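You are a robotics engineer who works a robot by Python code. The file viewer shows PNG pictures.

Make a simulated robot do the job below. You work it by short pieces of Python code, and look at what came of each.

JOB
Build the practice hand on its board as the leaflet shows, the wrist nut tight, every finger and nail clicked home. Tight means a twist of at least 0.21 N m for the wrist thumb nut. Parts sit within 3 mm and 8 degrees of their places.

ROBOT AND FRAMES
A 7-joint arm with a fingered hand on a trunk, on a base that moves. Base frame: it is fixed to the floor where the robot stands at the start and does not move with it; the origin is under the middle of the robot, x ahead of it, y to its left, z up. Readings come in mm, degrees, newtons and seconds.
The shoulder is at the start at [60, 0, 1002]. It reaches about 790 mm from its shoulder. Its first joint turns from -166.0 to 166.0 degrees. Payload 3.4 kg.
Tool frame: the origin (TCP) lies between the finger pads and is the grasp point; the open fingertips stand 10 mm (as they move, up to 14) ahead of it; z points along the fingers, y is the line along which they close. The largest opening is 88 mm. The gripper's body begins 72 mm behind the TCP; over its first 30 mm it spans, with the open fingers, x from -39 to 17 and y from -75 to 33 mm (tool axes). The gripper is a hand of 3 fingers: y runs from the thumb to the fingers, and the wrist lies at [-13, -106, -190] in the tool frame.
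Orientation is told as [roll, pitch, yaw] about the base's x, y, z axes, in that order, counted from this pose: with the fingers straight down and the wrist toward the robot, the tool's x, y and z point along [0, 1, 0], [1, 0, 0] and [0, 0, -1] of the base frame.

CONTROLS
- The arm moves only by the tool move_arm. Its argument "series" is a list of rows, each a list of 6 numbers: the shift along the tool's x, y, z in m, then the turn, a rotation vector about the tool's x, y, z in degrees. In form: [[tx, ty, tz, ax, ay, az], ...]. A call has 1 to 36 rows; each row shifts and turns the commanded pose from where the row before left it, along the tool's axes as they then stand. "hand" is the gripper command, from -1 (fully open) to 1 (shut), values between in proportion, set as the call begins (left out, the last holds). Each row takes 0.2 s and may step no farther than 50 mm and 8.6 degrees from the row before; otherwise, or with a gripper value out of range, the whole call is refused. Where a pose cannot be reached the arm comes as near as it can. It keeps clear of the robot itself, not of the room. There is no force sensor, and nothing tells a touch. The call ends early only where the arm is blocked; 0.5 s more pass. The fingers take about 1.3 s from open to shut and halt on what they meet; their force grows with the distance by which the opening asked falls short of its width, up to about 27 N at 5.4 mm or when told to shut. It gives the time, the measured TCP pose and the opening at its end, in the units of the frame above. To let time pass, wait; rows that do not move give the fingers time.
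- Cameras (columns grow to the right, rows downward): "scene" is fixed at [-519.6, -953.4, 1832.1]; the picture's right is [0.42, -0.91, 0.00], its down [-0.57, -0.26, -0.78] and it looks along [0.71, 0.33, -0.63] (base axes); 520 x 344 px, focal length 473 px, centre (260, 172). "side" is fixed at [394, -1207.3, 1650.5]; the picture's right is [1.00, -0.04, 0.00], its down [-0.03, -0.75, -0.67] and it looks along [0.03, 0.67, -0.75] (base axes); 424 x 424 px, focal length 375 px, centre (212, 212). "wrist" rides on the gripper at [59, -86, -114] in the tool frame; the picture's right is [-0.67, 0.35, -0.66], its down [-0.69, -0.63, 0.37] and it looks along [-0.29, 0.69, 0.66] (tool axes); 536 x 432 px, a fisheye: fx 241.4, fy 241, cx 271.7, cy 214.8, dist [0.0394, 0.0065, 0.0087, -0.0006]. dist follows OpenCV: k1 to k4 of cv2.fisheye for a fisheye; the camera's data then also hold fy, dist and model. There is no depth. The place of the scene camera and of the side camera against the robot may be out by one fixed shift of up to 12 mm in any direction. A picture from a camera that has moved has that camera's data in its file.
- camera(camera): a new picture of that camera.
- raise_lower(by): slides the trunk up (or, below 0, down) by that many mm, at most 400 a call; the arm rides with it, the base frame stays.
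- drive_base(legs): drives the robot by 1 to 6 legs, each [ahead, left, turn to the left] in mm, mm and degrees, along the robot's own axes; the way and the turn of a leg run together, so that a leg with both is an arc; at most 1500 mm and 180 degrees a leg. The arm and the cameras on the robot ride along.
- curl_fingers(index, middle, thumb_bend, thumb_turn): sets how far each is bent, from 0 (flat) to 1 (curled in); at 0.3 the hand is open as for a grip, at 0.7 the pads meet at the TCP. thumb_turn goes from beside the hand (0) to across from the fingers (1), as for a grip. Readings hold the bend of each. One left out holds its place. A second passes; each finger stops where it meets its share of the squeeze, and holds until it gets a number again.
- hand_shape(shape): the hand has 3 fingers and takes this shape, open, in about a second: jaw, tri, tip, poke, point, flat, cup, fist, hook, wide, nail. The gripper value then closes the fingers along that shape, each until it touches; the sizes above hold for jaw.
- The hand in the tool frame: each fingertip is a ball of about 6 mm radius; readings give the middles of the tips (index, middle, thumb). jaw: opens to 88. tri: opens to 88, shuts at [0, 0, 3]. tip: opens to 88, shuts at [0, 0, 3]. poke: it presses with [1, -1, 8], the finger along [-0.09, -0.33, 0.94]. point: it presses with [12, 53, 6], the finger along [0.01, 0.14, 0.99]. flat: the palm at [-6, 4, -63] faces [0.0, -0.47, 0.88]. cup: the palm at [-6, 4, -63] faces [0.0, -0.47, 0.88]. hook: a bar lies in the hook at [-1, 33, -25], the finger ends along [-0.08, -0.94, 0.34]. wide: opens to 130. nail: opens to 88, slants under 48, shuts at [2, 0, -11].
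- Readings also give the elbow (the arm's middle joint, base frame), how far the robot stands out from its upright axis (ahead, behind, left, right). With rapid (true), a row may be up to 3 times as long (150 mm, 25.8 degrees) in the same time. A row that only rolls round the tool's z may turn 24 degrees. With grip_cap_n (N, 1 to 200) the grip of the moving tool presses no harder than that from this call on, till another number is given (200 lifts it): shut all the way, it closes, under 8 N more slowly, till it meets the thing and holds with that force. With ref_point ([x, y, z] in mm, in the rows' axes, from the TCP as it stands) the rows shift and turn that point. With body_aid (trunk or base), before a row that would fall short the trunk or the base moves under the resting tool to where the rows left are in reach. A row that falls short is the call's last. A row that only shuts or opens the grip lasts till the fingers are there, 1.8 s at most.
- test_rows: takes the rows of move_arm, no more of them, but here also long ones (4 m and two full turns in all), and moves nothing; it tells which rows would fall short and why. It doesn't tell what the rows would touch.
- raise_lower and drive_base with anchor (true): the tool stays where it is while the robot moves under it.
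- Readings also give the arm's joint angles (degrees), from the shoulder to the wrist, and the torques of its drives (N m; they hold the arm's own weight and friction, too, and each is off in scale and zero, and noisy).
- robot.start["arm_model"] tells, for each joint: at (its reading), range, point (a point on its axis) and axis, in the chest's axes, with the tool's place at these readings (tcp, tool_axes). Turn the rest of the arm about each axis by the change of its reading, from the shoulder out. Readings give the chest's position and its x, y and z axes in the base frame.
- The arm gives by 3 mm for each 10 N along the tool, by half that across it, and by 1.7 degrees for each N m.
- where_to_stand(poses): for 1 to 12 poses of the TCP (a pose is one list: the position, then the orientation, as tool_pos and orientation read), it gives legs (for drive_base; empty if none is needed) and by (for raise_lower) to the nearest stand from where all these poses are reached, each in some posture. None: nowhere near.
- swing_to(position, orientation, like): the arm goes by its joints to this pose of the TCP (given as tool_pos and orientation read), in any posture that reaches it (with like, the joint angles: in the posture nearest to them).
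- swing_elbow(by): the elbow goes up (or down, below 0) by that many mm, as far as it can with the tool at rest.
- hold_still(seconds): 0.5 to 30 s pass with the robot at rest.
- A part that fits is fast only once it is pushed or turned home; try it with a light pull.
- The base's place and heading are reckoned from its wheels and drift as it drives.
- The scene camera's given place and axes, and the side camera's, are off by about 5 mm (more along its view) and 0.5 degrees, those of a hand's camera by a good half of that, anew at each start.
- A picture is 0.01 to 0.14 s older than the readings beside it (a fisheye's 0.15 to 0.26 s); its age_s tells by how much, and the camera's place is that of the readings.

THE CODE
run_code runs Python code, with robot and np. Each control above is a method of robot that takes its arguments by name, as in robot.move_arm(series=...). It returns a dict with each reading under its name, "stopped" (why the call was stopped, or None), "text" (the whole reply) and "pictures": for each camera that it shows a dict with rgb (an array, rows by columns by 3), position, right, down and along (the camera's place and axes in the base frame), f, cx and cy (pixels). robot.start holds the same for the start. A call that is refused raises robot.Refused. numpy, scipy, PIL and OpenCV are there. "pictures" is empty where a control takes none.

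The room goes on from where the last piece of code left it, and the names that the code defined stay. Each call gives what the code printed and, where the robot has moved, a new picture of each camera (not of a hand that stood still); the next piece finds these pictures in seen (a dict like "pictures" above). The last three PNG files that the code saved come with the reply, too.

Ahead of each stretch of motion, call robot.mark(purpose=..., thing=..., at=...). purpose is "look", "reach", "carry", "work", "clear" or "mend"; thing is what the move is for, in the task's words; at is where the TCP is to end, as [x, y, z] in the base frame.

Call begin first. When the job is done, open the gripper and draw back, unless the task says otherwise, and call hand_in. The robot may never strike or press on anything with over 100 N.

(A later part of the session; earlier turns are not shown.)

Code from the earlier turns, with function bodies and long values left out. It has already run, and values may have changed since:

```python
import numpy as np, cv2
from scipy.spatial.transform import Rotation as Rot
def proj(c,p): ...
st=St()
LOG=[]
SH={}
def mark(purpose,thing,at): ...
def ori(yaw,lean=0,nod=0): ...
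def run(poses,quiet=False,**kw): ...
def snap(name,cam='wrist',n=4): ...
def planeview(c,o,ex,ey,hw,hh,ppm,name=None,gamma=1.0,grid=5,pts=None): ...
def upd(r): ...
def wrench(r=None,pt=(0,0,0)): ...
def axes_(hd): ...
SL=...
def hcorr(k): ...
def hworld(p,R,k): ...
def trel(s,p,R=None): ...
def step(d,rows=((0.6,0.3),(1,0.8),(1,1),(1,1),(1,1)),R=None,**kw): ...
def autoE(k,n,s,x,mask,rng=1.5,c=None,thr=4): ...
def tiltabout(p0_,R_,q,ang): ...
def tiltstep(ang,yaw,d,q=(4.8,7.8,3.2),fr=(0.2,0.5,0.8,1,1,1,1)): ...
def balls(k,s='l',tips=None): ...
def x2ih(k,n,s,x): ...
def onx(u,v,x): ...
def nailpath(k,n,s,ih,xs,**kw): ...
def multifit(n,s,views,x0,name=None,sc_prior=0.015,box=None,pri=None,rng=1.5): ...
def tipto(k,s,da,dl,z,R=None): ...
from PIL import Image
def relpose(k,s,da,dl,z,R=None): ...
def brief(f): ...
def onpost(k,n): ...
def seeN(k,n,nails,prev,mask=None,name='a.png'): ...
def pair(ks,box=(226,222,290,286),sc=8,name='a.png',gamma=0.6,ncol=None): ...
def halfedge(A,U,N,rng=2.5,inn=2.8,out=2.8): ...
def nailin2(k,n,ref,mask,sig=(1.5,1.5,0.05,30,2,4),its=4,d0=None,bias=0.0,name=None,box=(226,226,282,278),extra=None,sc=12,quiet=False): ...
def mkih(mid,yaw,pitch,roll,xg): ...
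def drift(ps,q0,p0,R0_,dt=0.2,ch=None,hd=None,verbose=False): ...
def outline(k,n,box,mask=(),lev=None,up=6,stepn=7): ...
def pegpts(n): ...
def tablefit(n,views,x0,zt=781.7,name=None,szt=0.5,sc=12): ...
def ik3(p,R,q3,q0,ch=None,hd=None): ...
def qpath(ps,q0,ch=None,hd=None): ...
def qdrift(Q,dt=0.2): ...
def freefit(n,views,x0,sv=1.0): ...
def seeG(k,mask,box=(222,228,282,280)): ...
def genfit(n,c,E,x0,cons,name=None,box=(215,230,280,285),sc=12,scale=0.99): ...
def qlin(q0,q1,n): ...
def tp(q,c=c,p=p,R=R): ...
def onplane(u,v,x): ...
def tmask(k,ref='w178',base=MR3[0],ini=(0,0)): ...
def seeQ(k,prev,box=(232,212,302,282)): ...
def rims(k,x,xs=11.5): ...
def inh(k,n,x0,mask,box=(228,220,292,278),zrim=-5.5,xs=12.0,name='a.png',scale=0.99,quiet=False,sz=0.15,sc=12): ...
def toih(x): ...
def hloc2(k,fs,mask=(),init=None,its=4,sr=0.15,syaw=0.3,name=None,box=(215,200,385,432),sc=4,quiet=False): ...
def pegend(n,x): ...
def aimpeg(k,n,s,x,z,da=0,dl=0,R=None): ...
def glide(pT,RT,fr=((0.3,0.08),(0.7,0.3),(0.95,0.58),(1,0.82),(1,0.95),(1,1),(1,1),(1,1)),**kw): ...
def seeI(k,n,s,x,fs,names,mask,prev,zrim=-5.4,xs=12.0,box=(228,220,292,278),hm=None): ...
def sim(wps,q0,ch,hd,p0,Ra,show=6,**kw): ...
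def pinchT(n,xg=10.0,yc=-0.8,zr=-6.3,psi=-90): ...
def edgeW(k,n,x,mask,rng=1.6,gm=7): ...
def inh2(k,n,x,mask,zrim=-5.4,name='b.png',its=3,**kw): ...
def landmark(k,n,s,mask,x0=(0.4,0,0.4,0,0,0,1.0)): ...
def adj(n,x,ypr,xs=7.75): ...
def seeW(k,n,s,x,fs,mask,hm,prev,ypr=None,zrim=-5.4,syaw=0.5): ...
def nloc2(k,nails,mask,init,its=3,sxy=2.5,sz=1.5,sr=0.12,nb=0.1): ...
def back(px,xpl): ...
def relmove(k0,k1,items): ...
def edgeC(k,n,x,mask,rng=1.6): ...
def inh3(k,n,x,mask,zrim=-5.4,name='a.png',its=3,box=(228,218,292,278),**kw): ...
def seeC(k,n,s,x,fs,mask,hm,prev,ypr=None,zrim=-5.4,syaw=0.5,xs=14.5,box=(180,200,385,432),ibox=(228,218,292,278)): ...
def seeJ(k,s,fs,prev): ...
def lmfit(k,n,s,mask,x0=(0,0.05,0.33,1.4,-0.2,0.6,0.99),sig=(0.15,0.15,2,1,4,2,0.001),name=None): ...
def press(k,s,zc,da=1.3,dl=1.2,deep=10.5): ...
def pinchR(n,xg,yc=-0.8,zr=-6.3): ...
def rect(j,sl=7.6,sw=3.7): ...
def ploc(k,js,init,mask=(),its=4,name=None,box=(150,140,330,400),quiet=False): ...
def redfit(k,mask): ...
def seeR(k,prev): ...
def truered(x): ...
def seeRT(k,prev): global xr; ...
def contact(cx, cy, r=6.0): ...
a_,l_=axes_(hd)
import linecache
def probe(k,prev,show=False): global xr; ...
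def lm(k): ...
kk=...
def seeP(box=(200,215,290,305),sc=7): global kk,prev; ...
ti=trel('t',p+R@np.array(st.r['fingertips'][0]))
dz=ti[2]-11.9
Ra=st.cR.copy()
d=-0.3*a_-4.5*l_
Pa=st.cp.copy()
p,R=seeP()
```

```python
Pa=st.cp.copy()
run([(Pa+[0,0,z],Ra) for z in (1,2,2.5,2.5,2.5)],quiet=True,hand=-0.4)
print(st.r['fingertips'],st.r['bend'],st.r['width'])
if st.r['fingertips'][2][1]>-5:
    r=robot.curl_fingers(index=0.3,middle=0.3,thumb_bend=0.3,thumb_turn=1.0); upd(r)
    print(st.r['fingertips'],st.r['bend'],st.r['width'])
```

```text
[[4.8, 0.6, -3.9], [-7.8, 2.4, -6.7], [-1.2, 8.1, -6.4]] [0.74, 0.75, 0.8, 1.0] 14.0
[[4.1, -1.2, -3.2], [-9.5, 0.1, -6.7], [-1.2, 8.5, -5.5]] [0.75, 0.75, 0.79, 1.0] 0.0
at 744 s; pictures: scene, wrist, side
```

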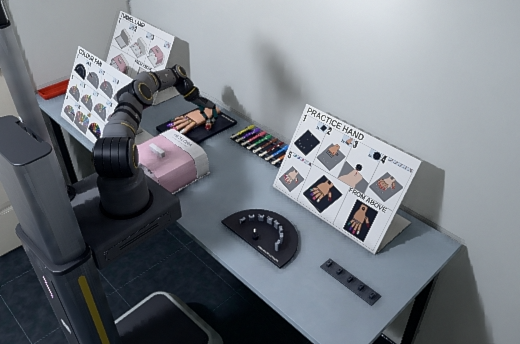

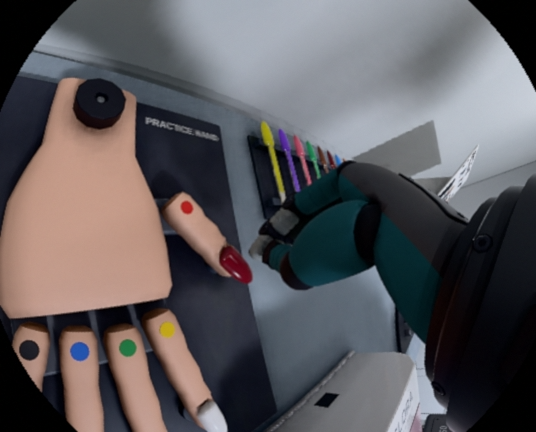

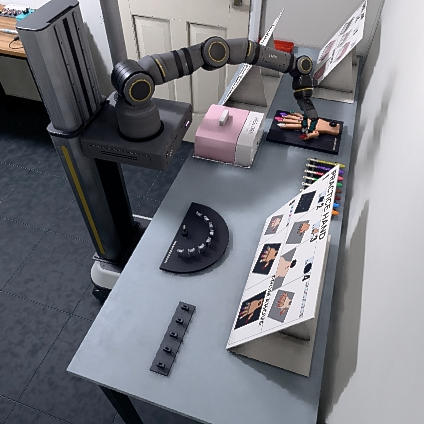

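```python
k='w%d'%kk; kk+=1; snap(k)
print(st.r['fingertips'],st.r['bend'],st.r['shape'],st.r['time_s'])
pair(['w302',k],box=(230,150,400,310),sc=4,name='b.png',gamma=0.5)
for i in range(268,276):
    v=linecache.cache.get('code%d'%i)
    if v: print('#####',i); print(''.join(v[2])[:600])
for r in LOG:
    if 405<r['time_s']<440: print(r['time_s'],r['shape'],r['fingertips'],r['bend'],r['width'])
```

```text
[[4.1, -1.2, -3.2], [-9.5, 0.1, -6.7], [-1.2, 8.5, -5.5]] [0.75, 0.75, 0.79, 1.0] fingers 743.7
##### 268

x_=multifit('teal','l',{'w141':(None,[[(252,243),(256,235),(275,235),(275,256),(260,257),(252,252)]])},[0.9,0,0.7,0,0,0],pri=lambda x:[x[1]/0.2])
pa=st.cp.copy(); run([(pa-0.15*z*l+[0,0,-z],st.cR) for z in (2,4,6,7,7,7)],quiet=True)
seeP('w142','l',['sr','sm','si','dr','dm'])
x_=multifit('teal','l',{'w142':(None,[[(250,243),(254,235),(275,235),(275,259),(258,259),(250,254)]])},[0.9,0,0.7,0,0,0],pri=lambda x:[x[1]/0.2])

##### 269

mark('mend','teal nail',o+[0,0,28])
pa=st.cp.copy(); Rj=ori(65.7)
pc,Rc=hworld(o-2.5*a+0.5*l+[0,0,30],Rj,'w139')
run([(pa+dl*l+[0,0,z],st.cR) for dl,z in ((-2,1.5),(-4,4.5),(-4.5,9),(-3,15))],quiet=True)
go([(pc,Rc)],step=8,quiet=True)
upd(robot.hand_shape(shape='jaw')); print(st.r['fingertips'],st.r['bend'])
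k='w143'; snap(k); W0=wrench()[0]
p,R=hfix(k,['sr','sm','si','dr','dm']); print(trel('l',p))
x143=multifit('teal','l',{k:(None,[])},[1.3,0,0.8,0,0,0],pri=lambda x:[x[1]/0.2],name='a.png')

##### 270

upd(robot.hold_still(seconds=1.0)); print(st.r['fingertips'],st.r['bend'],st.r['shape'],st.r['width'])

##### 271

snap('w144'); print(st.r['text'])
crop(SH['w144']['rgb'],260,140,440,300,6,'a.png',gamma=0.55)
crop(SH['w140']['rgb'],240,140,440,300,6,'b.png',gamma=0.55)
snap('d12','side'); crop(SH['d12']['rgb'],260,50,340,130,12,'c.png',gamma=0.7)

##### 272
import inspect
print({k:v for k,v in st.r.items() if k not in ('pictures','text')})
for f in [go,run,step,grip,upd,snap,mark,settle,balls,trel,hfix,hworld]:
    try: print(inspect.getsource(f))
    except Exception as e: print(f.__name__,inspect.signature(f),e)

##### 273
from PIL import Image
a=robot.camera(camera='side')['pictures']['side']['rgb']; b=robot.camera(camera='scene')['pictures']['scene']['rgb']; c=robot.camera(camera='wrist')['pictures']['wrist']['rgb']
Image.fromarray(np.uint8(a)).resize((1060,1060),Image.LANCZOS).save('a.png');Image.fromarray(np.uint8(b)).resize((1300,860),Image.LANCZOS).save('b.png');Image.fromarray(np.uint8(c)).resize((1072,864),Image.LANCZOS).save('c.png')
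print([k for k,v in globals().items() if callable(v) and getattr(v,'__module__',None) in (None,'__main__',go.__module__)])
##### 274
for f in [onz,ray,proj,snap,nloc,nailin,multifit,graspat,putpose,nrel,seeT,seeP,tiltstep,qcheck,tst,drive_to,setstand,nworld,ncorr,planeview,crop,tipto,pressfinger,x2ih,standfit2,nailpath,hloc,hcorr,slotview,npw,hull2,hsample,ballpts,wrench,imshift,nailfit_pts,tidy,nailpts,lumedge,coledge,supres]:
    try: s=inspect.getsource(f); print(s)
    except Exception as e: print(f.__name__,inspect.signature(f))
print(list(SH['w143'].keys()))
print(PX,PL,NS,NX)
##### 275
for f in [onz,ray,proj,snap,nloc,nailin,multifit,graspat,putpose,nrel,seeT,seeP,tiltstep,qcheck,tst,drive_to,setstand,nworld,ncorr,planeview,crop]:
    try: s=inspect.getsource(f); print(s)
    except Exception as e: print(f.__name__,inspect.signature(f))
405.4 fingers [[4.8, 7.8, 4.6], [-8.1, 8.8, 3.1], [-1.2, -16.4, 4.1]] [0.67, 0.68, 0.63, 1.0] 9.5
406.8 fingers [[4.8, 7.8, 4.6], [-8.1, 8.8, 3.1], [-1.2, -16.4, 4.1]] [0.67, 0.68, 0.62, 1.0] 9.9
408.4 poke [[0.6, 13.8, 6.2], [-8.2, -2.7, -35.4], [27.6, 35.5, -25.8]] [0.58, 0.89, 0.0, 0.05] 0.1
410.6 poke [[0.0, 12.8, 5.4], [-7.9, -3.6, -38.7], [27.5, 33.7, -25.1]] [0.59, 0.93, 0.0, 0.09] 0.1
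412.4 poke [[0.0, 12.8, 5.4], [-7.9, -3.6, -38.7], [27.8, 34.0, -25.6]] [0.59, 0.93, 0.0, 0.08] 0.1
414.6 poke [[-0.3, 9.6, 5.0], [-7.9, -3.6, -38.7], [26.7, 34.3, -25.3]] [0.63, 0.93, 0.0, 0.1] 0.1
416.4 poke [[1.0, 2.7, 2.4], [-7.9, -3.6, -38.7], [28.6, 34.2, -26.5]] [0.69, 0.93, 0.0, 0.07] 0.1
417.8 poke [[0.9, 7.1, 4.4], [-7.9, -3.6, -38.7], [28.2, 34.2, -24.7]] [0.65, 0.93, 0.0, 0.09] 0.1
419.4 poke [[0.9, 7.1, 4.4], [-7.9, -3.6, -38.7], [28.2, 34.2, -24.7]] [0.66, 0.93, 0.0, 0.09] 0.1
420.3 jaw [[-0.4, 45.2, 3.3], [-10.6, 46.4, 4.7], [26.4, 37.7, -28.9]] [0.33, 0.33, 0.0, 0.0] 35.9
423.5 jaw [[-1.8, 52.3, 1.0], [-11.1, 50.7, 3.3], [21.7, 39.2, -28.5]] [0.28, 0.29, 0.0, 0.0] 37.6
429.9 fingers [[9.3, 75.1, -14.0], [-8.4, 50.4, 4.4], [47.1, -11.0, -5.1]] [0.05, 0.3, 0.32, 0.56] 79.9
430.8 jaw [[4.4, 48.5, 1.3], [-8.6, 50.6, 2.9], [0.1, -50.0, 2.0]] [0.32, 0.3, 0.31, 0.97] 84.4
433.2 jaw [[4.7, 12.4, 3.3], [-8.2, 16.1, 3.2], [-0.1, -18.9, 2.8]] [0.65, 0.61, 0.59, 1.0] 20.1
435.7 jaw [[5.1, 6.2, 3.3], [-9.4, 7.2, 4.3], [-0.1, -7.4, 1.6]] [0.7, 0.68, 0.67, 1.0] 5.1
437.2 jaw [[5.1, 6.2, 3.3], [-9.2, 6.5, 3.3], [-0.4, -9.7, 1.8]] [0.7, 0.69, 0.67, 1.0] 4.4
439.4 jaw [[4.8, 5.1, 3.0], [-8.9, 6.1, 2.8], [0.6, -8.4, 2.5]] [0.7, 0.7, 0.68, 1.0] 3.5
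at 744 s; pictures: b.png
```

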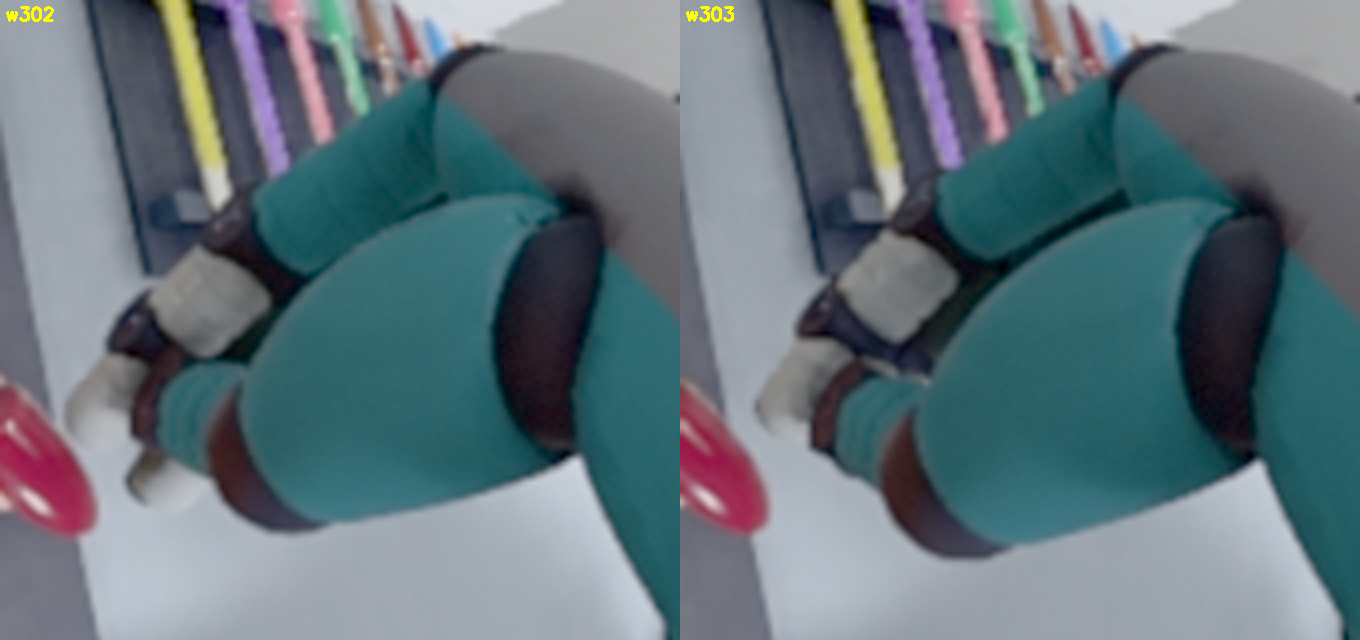

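```python
mark('mend','robot thumb',st.cp)
r=robot.curl_fingers(middle=0.93); upd(r)
print(st.r['fingertips'],st.r['bend'],st.r['width'],st.r['time_s'])
if st.r['fingertips'][1][2]<-18:
    r=robot.curl_fingers(index=0.3,thumb_bend=0.3); upd(r)
    print(st.r['fingertips'],st.r['bend'],st.r['width'],st.r['time_s'])
k2='w%d'%kk; kk+=1; snap(k2); pair([k,k2],box=(230,150,400,310),sc=4,name='b.png',gamma=0.5)
```

```text
[[3.4, -1.5, -3.3], [-8.0, -4.7, -10.6], [-2.5, 6.8, -3.8]] [0.75, 0.78, 0.78, 1.0] 0.0 744.6
at 745 s; pictures: scene, wrist, side, b.png
```

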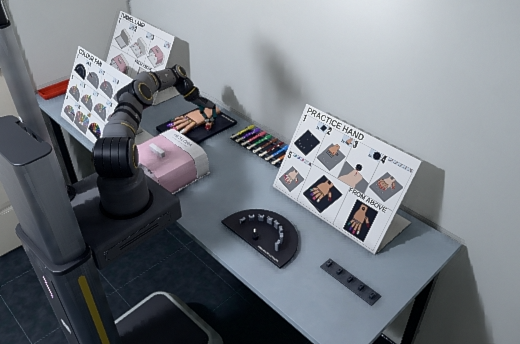

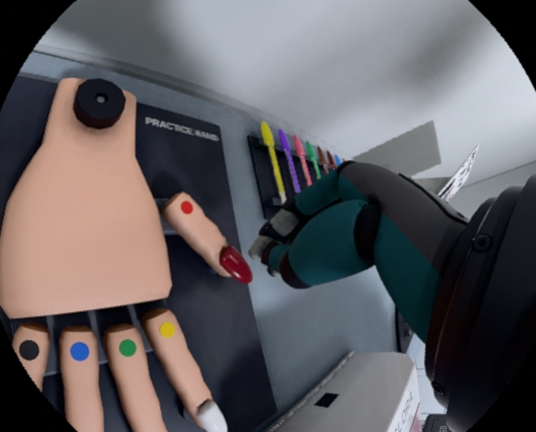

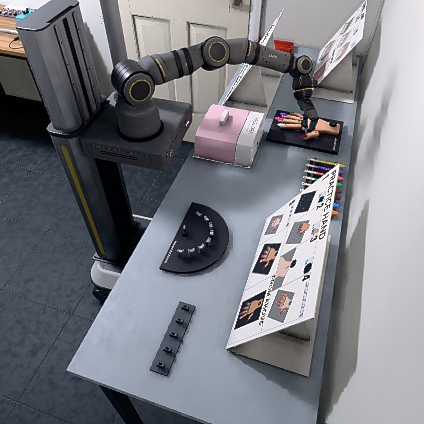

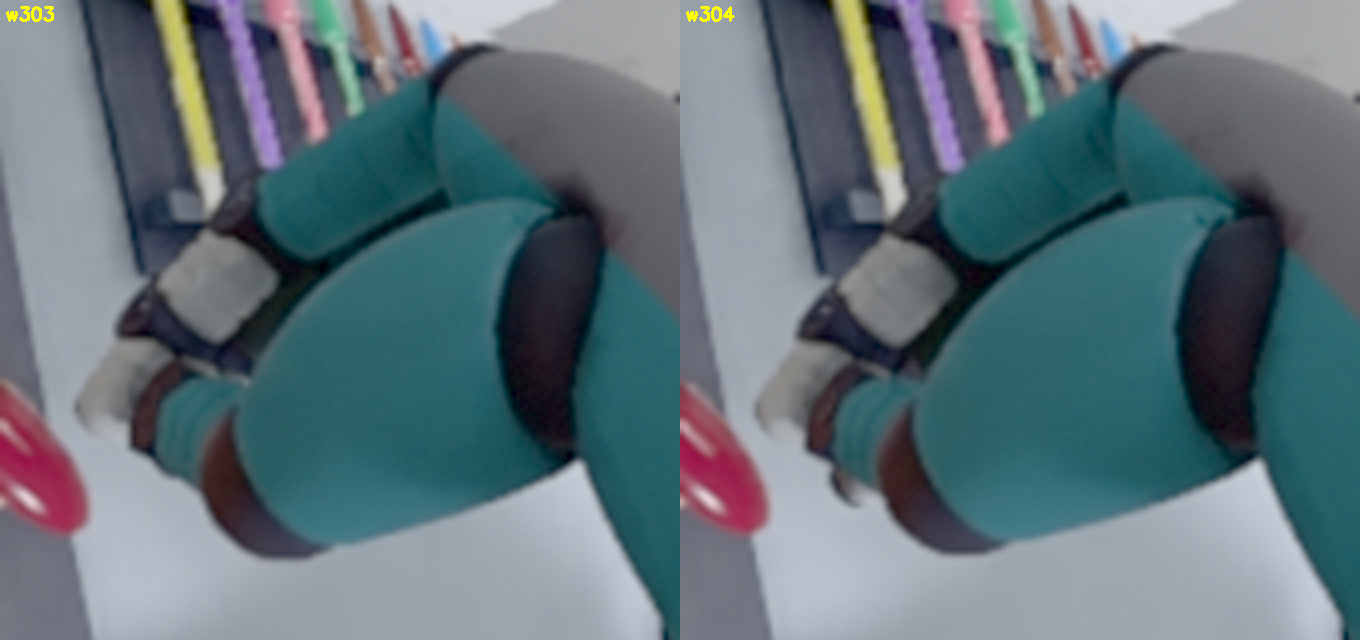

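```python
r=robot.curl_fingers(thumb_bend=0.2); upd(r)
print(st.r['fingertips'],st.r['bend'],st.r['width'],st.r['time_s'])
if st.r['fingertips'][2][1]>-8:
    upd(robot.hand_shape(shape='nail'))
    print(st.r['fingertips'],st.r['bend'],st.r['width'],st.r['time_s'])
k=k2; k2='w%d'%kk; kk+=1; snap(k2); print(st.r['fingertips'],st.r['bend']); pair([k,k2],box=(230,150,400,310),sc=4,name='b.png',gamma=0.5)
```

```text
[[4.4, -2.6, -3.0], [-7.7, -5.9, -11.2], [-2.3, 5.2, -4.0]] [0.75, 0.79, 0.79, 1.0] 0.0 745.7
[[2.3, 43.0, 3.5], [-7.3, -3.8, -36.4], [-1.6, -41.4, 4.8]] [0.35, 0.91, 0.33, 0.99] 77.3 746.6
[[2.3, 43.0, 3.5], [-7.3, -3.8, -36.4], [-1.6, -41.4, 4.8]] [0.35, 0.91, 0.33, 0.99]
at 747 s; pictures: scene, wrist, side, b.png
```

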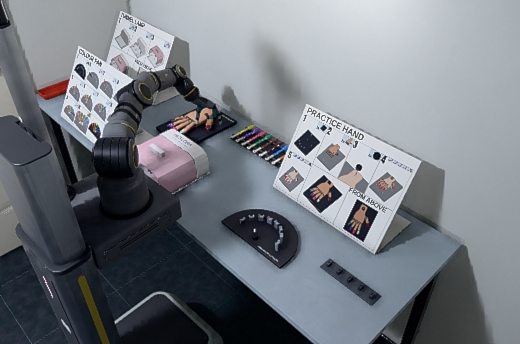

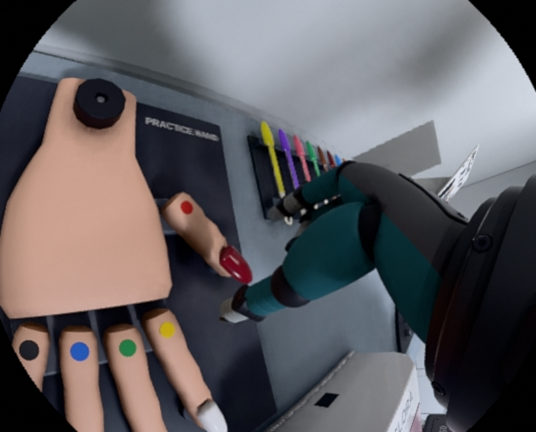

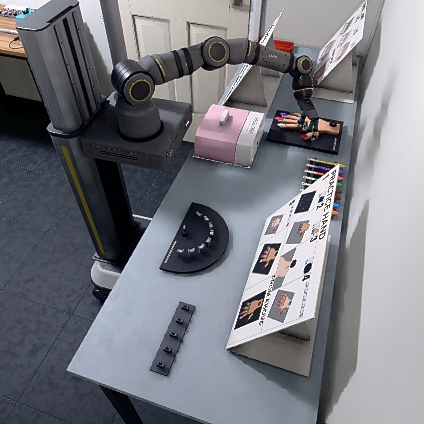

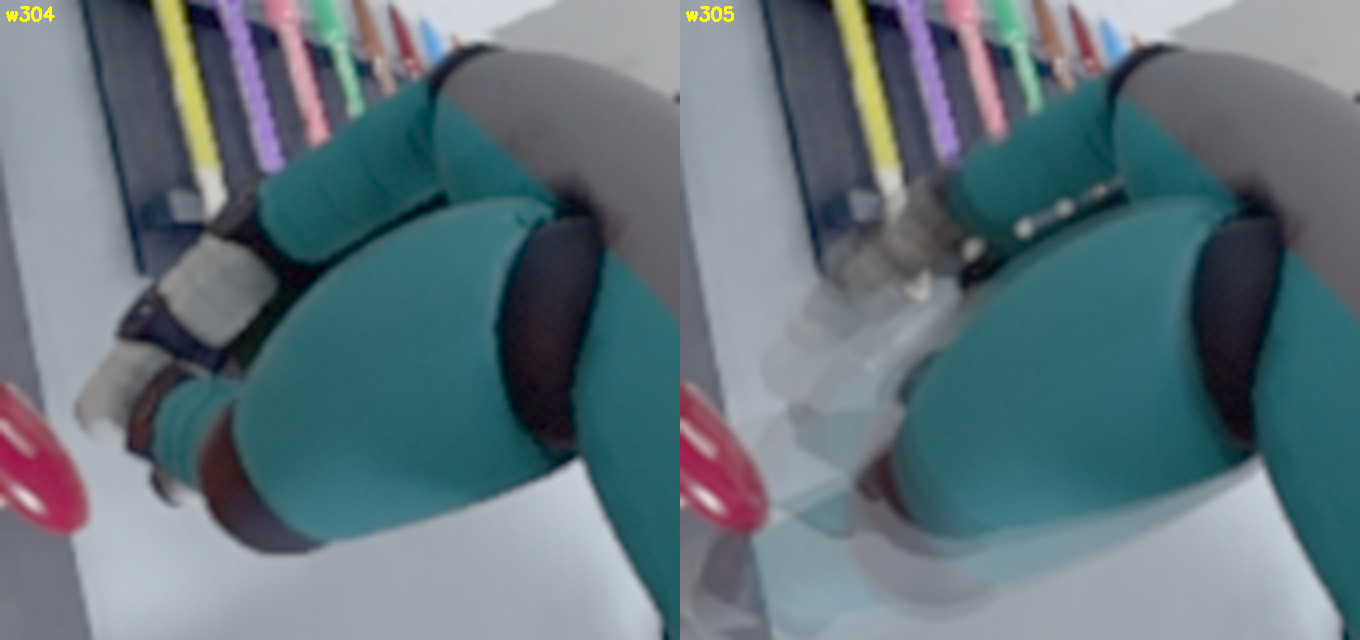

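```python
RP=ori(-49.4)@Rot.from_euler('y',-7,degrees=True).as_matrix()
pT,RT=relpose('w302','t',-6.0,5.2,20.5,R=RP)
mark('reach','red nail (thumb)',pT)
upd(robot.hand_shape(shape='jaw')); print(st.r['fingertips'])
glide(pT,RT,fr=((0.15,0.0),(0.35,0.05),(0.6,0.15),(0.8,0.3),(0.95,0.5),(1,0.7),(1,0.87),(1,0.97),(1,1),(1,1)),hand=0.96,grip_cap_n=27)
prev='w302'; p,R=seeP(); print(st.r['bend'],st.r['width'])
```

```text
[[5.8, 49.8, 2.5], [-9.4, 43.5, 4.5], [-0.2, -49.7, 1.5]]
w306 cmd [779.7 144.8 836.3] tool [-6.32  5.64 20.11] [ -7.2   0.2 -49.7] loc-cmd [-6.4  1.9  1.9] read-cmd [-3.3  0.4  2.3] F [-0.5  0.2 -0. ] [[5.0, 8.6, 3.8], [-8.8, 10.4, 2.8], [0.3, -15.9, 2.6]]
   tips [[-1.9, -3.0, 15.7], [-15.4, -4.7, 18.4], [-6.3, 21.6, 17.6]]
[0.68, 0.66, 0.62, 1.0] 11.8
at 751 s; pictures: scene, wrist, side, b.png
```

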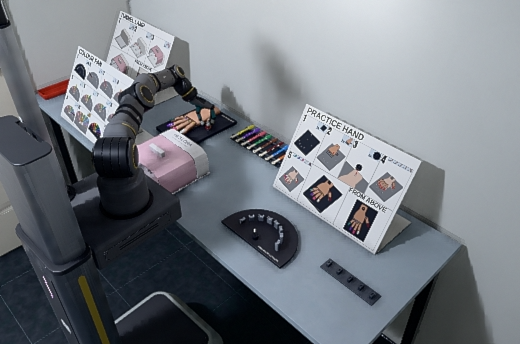

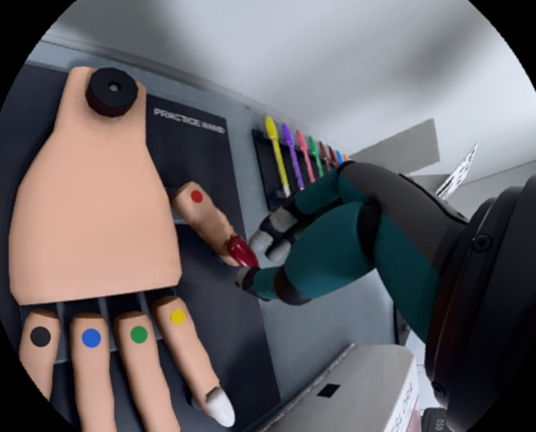

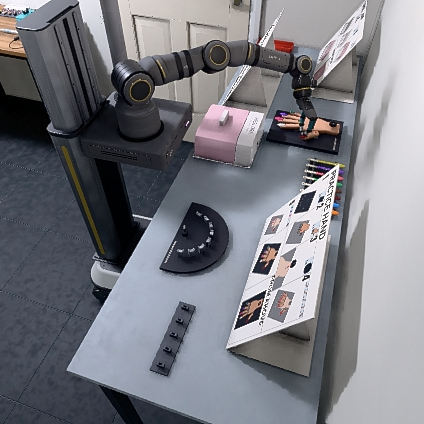

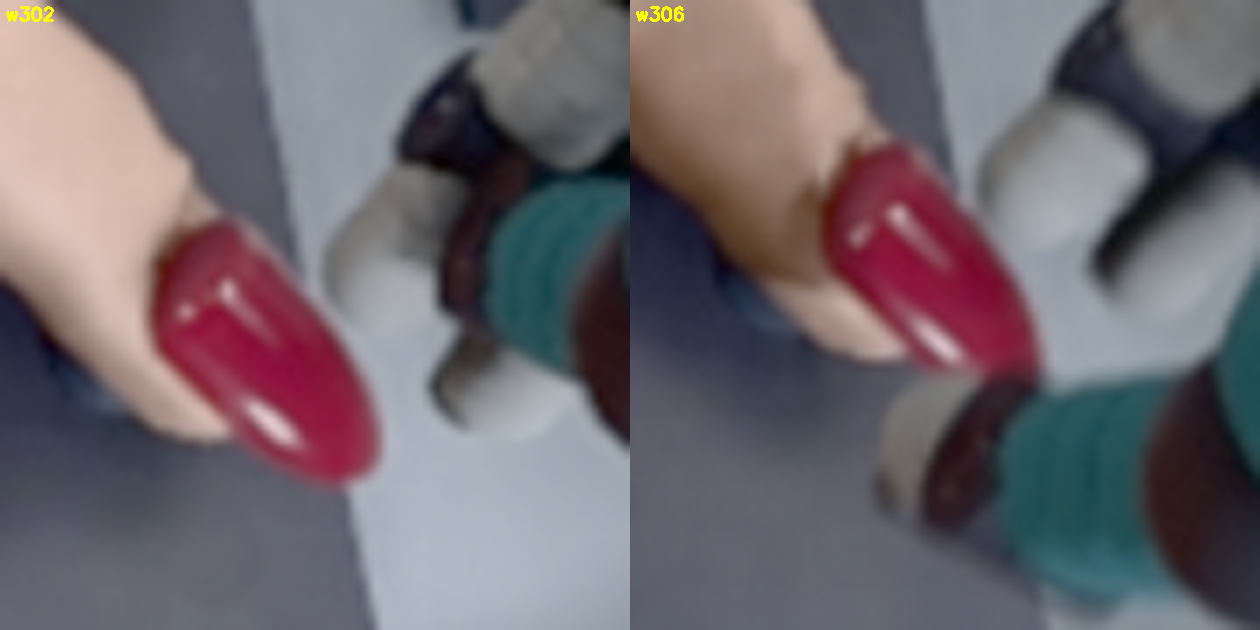

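```python
Pa=st.cp.copy(); Ra=st.cR.copy()
run([(Pa+0.5*a_*min(1,z)+[0,0,-z],Ra) for z in (0.4,0.9,1.4,1.8,2.0,2.0)],quiet=True)
p,R=seeP(); print(st.r['bend'],st.r['width'])
ti=trel('t',p+R@np.array(st.r['fingertips'][0])); Wp=wrench()[0].copy()
d=(-1.2-ti[0])*a_+(-0.8-ti[1])*l_; dz=ti[2]-11.9
print(ti,d,dz)
if np.linalg.norm(d)<3 and 0<dz<4 and st.r['width']<6:
    mark('work','red nail (thumb)',st.cp+d+[0,0,-dz-1])
    Pa=st.cp.copy()
    run([(Pa+d*f+[0,0,-z],Ra) for f,z in ((1,dz*0.6),(1,dz+2),(1,dz+5),(1,dz+8),(1,dz+9.5),(1,dz+9.5),(1,dz+9.5))],quiet=True)
    p,R=seeP(); print(st.r['bend'],st.r['width'])
```

```text
w307 cmd [780.1 145.1 834.3] tool [-5.22  5.69 17.86] [ -7.1   0.2 -49.7] loc-cmd [-6.   2.3  1.6] read-cmd [-2.6  0.9  1.1] F [0.2 0.1 0. ] [[4.8, 6.8, 4.2], [-8.9, 7.5, 2.5], [-0.5, -7.8, 2.7]]
   tips [[-1.0, -1.1, 13.1], [-14.4, -1.8, 16.4], [-6.0, 13.5, 15.3]]
[0.69, 0.69, 0.69, 1.0] 1.2
[-1.01 -1.12 13.06] [-0.35  0.12  0.  ] 1.1600000000000001
w308 cmd [779.8 145.3 823.6] tool [-5.75  3.32 14.53] [ -6.8  -0.2 -49.8] loc-cmd [-4.5  0.   9. ] read-cmd [ 0.  -1.  10.6] F [-0.6 -2.9 13.5] [[4.4, 5.2, 2.8], [-8.9, 7.5, 2.5], [-0.5, -7.8, 2.7]]
   tips [[-1.7, -1.9, 11.3], [-14.9, -4.1, 13.1], [-6.5, 11.1, 11.9]]
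[0.71, 0.69, 0.69, 1.0] 2.6
at 754 s; pictures: scene, wrist, side, b.png
```

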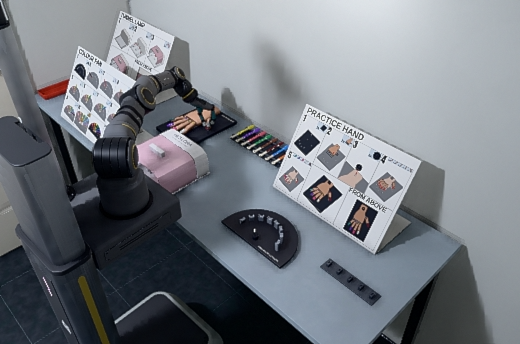

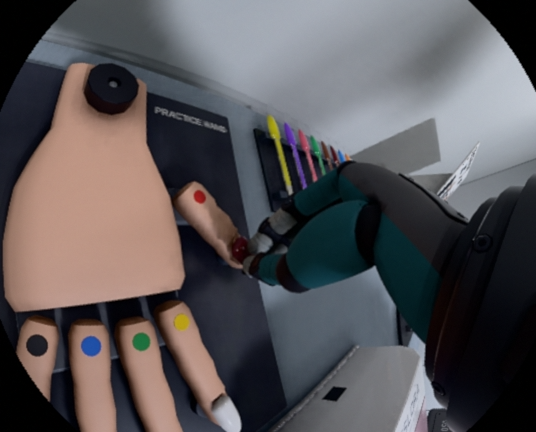

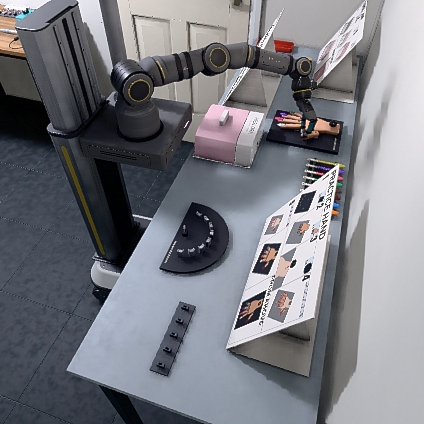

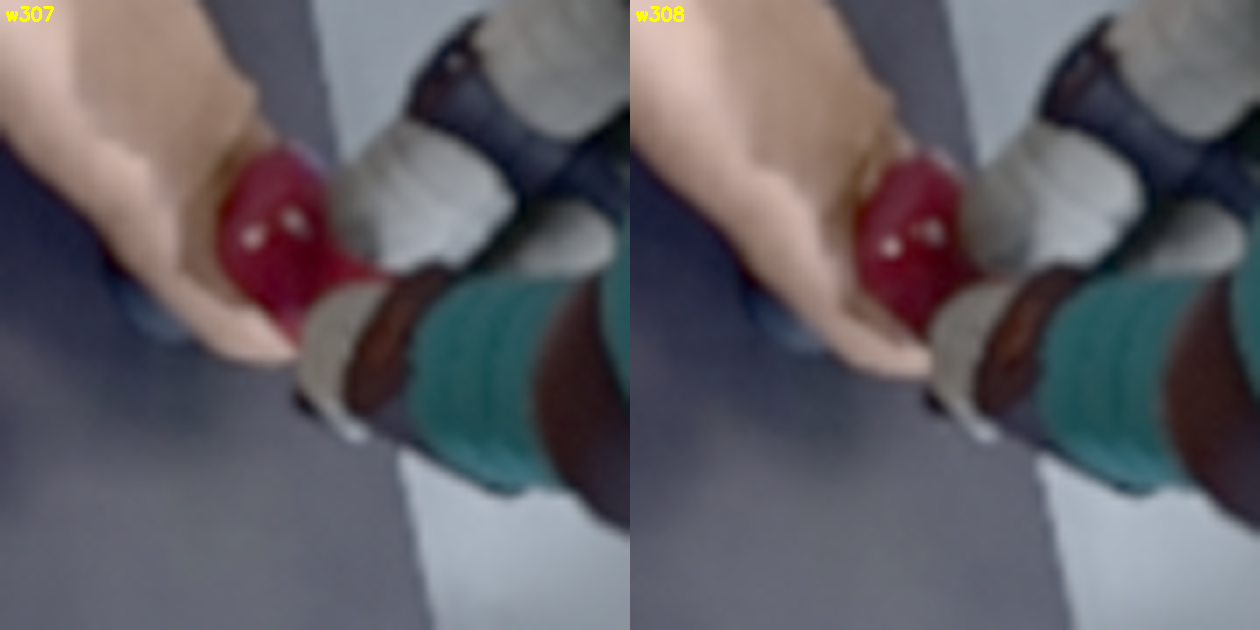

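```python
print([round(contact(7.75+x,0.5),2) for x in (1,15,18,19.5,21)])
Pa=st.cp.copy(); Ra=st.cR.copy(); Pb=SH['w307']['cp'].copy()+(-18.3)*a_+1.0*l_
mark('work','red nail (thumb)',Pb+[0,0,-3])
z0=SH['w307']['cp'][2]
def atz(P,z): return np.array([P[0],P[1],z])
run([(atz(Pa+(Pb-Pa)*f,z),Ra) for f,z in ((0,Pa[2]+6),(0,z0+0.5),(0.2,z0+1.5),(0.6,z0+1.2),(0.9,z0+0.3),(1,z0-0.8),(1,z0-0.8),(1,z0-0.8))],quiet=True)
p,R=seeP(box=(190,195,290,295),sc=6)
def frontmask(k,xcut=-9):
    c=hcorr(k); o,hd=SL['t']
    return [[tuple(proj(c,o+x*a_+y*l_+[0,0,2])) for x,y in ((xcut,-25),(xcut,25),(-45,25),(-45,-25))]]
x_=lmfit(prev,'red','t',frontmask(prev),x0=(0.3,0.15,0,1.5,-3,-2,0.99),sig=(0.3,0.3,3,2,6,3,0.001),name='a.png')
```

```text
[np.float64(11.17), np.float64(10.55), np.float64(10.06), np.float64(9.74), np.float64(9.35)]
w309 cmd [765.6 134.  833.5] tool [-23.34   6.87  16.59] [ -7.2   0.3 -49.7] loc-cmd [-6.   2.5  1.2] read-cmd [-1.7  2.3  0.8] F [-1.6 -0.9  0.2] [[4.8, 6.8, 3.4], [-8.9, 7.5, 2.5], [-0.5, -7.8, 2.7]]
   tips [[-19.0, 0.1, 12.6], [-32.5, -0.6, 15.2], [-24.1, 14.7, 14.0]]
w309 red [  0.46  -0.2    0.01   1.8   -0.89 -10.08   0.99] rms 1.59 64
at 756 s; pictures: scene, wrist, side, b.png, a.png
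```

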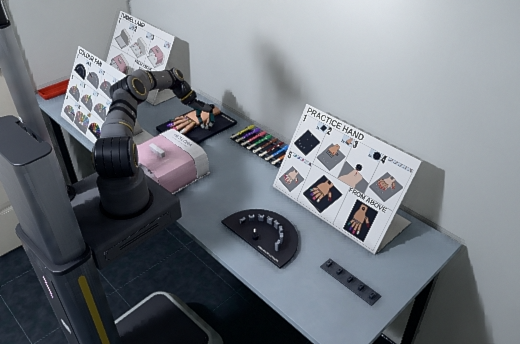

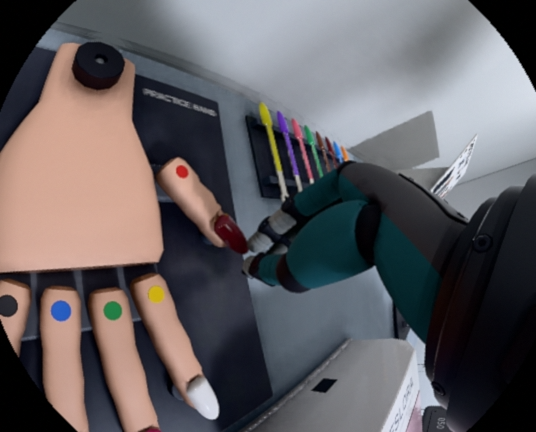

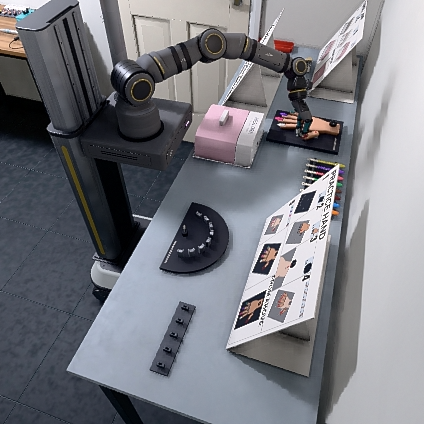

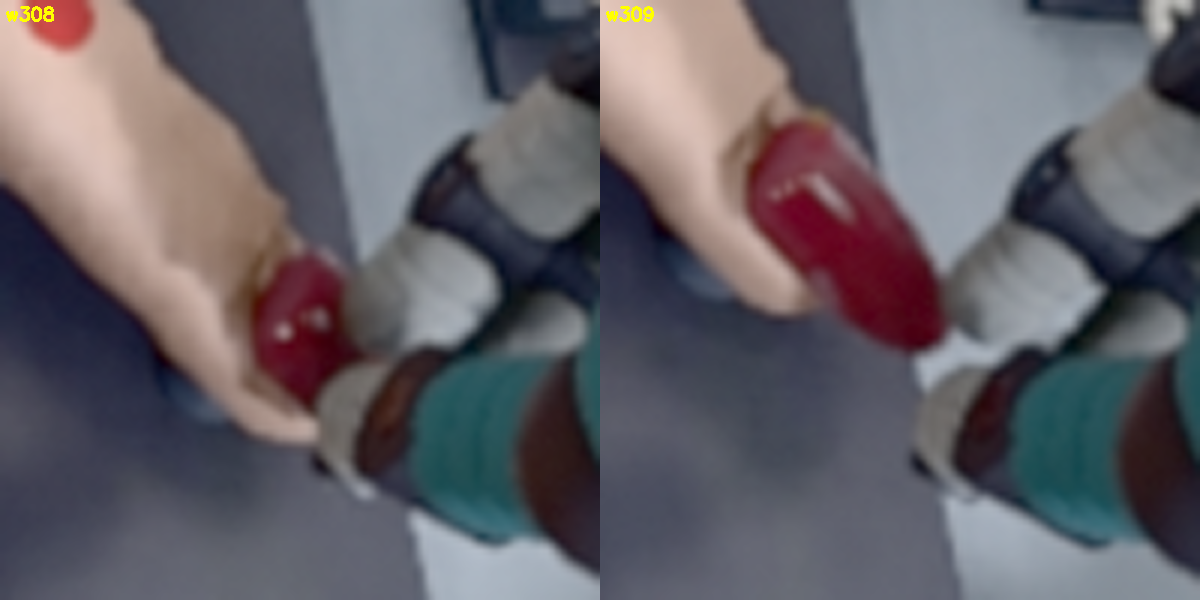

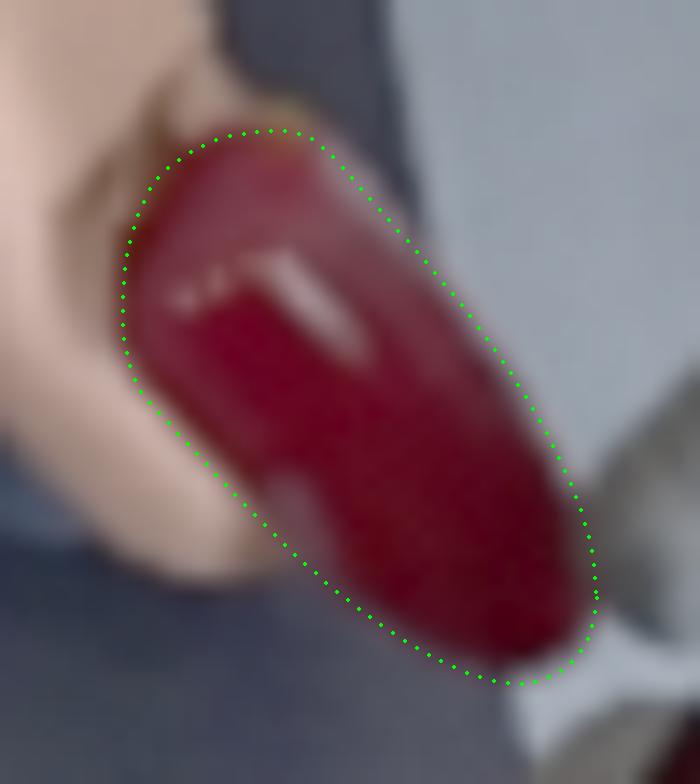

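```python
def pv(k,s='t',z=3.0,c0=-3):
    o,hd=SL[s]; a,l=axes_(hd)
    return np.array(planeview(hcorr(k),o+[0,0,z]+c0*a,a,l,20,13,10,None,gamma=0.55,grid=5))
ks=[prev]; F0=wrench()[0].copy()
for dz in (2.2,1.0,1.0,1.0):
    step(np.array([0,0,-dz]),rows=((1,0.6),(1,1),(1,1)))
    p,R=seeP(box=(190,195,290,295),sc=6); ks.append(prev)
    x_=lmfit(prev,'red','t',frontmask(prev,-16),x0=(0.3,0.15,0,1.5,-3,-3,0.99),sig=(0.3,0.15,3,2,8,1,0.001))
    if x_[2]>0.8 or (p-st.cp)[2]>3.3: break
ims=[pv(k) for k in ks]
while len(ims)<6: ims.append(ims[0]*0)
Image.fromarray(np.vstack([np.hstack(ims[:3]),np.hstack(ims[3:6])])).save('a.png')
```

```text
w310 cmd [765.6 134.  831.3] tool [-23.84   7.44  15.7 ] [ -7.3   0.2 -49.7] loc-cmd [-6.7  2.6  2.5] read-cmd [-3.   0.8  1.6] F [-0.6  0.6  0.7] [[4.8, 6.8, 3.4], [-8.9, 7.5, 2.5], [-0.5, -7.8, 2.7]]
   tips [[-19.6, 0.6, 11.7], [-33.0, -0.0, 14.3], [-24.6, 15.2, 13.1]]
w310 red [ 0.47  0.03  0.18 -0.5  -1.06 -6.26  0.99] rms 1.45 86
w311 cmd [765.6 134.  830.3] tool [-23.92   6.47  14.13] [ -7.1   0.2 -49.7] loc-cmd [-6.2  1.9  1.9] read-cmd [-2.6 -0.2  2.1] F [-0.   0.2  0.7] [[5.2, 5.7, 3.3], [-8.9, 7.5, 2.5], [-0.5, -7.8, 2.7]]
   tips [[-19.2, 0.8, 10.2], [-33.1, -1.0, 12.7], [-24.7, 14.3, 11.5]]
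w311 red [ 0.54  0.04 -0.    1.41 -4.2  -4.71  0.99] rms 0.79 88
w312 cmd [765.6 134.  829.3] tool [-23.85   6.35  14.12] [ -7.2   0.2 -49.8] loc-cmd [-6.   1.8  2.9] read-cmd [-2.2 -0.1  3.1] F [-2.1 -0.6  1.7] [[5.5, 6.6, 3.0], [-8.9, 7.5, 2.5], [-0.5, -7.8, 2.7]]
   tips [[-18.8, -0.3, 10.4], [-33.0, -1.1, 12.7], [-24.6, 14.2, 11.5]]
w312 red [ 0.58  0.03 -0.05  1.92 -4.63 -4.78  0.99] rms 1.1 87
w313 cmd [765.6 134.  828.3] tool [-24.26   6.27  14.03] [ -7.1   0.1 -49.6] loc-cmd [-6.3  1.5  3.8] read-cmd [-3.  -0.6  3.8] F [-1.6 -0.7  3. ] [[5.4, 6.9, 4.1], [-8.9, 7.5, 2.5], [-0.5, -7.8, 2.7]]
   tips [[-19.4, -0.6, 9.3], [-33.4, -1.2, 12.6], [-25.1, 14.1, 11.4]]
w313 red [ 0.45  0.   -0.05  0.92 -4.35 -6.09  0.99] rms 1.15 87
at 759 s; pictures: scene, wrist, side, b.png, a.png
```

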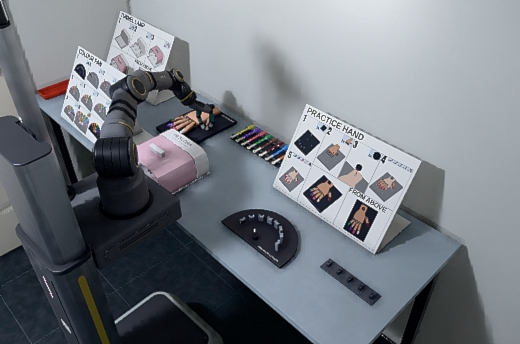

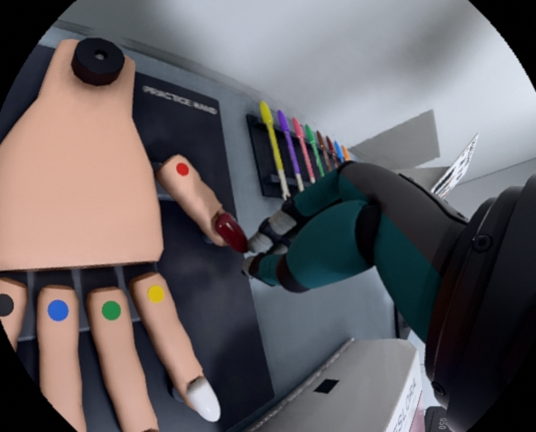

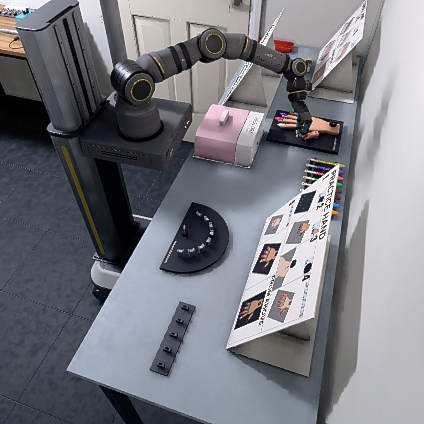

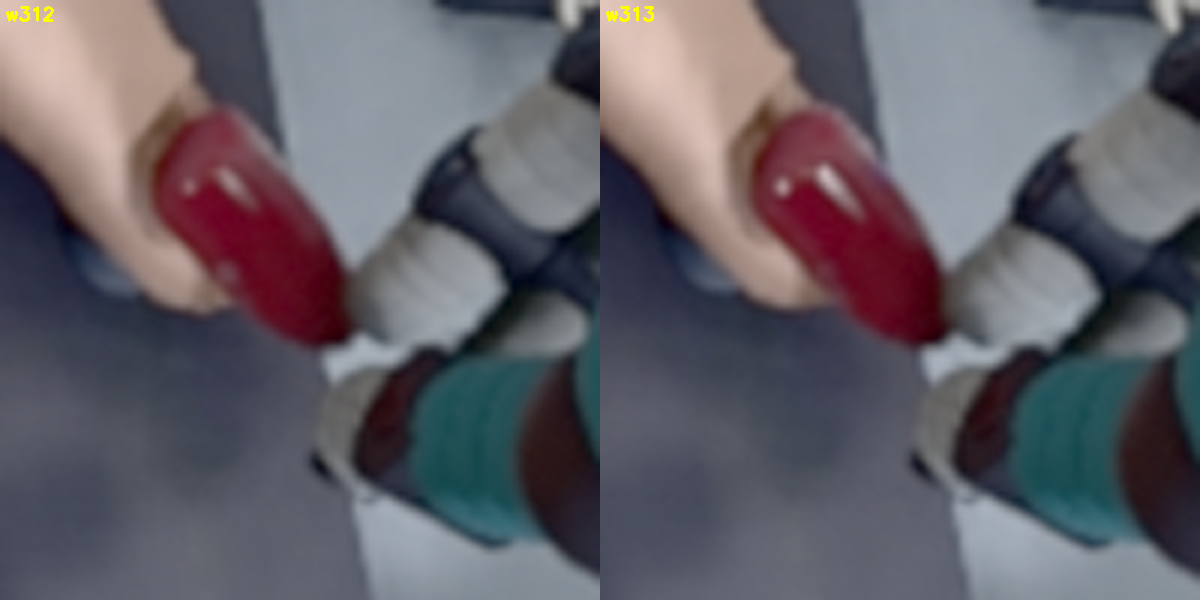

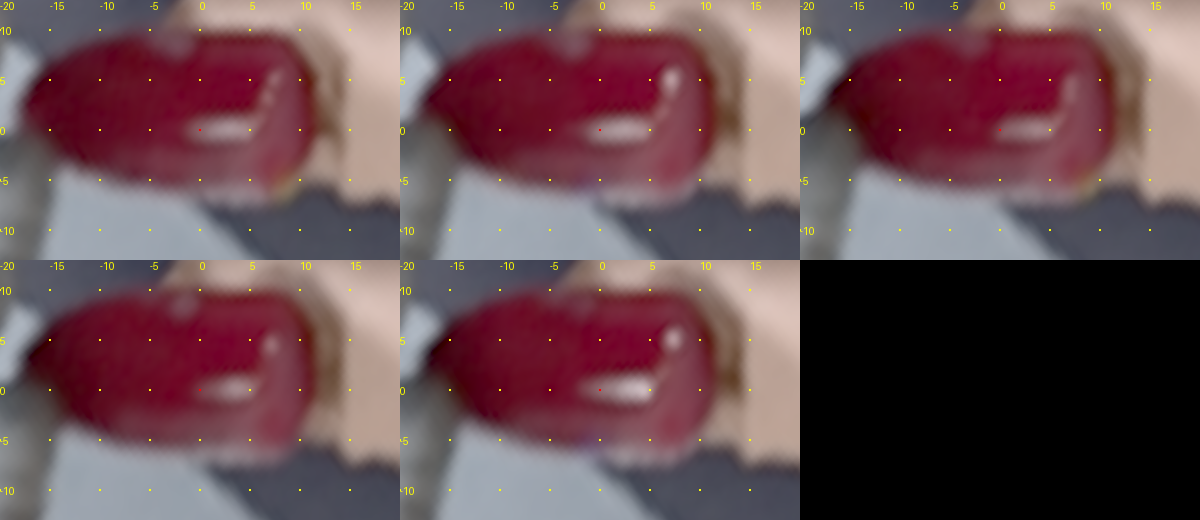

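```python
ks=[prev]
for da in (-1.3,-1.2):
    step(da*a_,rows=((0.6,1),(1,1),(1,1)))
    p,R=seeP(box=(190,195,290,295),sc=6); ks.append(prev); F_=wrench()[0]; print('   Fa,Fl',round(F_@a_,1),round(F_@l_,1))
    x_=lmfit(prev,'red','t',frontmask(prev,-16),x0=(0.3,0.15,0,1.5,-3,-3,0.99),sig=(0.3,0.15,3,2,8,1,0.001))
    if x_[2]>0.8 or F_@a_>1.0: break
ims=[pv(k) for k in ks]
Image.fromarray(np.hstack(ims)).save('a.png')
```

```text
w314 cmd [764.6 133.2 828.3] tool [-25.08   5.72  13.41] [ -7.1   0.1 -49.7] loc-cmd [-5.6  1.4  3.2] read-cmd [-2.9 -0.8  1.6] F [-0.1 -0.2  2.6] [[6.3, 7.1, 3.5], [-8.9, 7.5, 2.5], [-0.5, -7.8, 2.7]]
   tips [[-19.3, -1.4, 9.2], [-34.2, -1.7, 12.0], [-25.9, 13.5, 10.8]]
   Fa,Fl -0.2 -0.1
w314 red [ 0.53 -0.01 -0.07  0.47 -4.33 -7.09  0.99] rms 1.23 88
w315 cmd [763.7 132.4 828.3] tool [-25.33   5.78  13.35] [ -7.1   0.2 -49.6] loc-cmd [-4.9  2.   3.1] read-cmd [-2.4  0.3  1.2] F [ 0.6 -0.1  3.3] [[4.2, 7.2, 2.9], [-8.9, 7.5, 2.5], [-0.5, -7.8, 2.7]]
   tips [[-21.5, -1.4, 9.9], [-34.5, -1.7, 12.0], [-26.1, 13.6, 10.8]]
   Fa,Fl 0.5 -0.5
w315 red [ 0.58  0.01  0.09  0.49 -4.8  -6.26  0.99] rms 1.13 88
at 760 s; pictures: scene, wrist, side, b.png, a.png
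```

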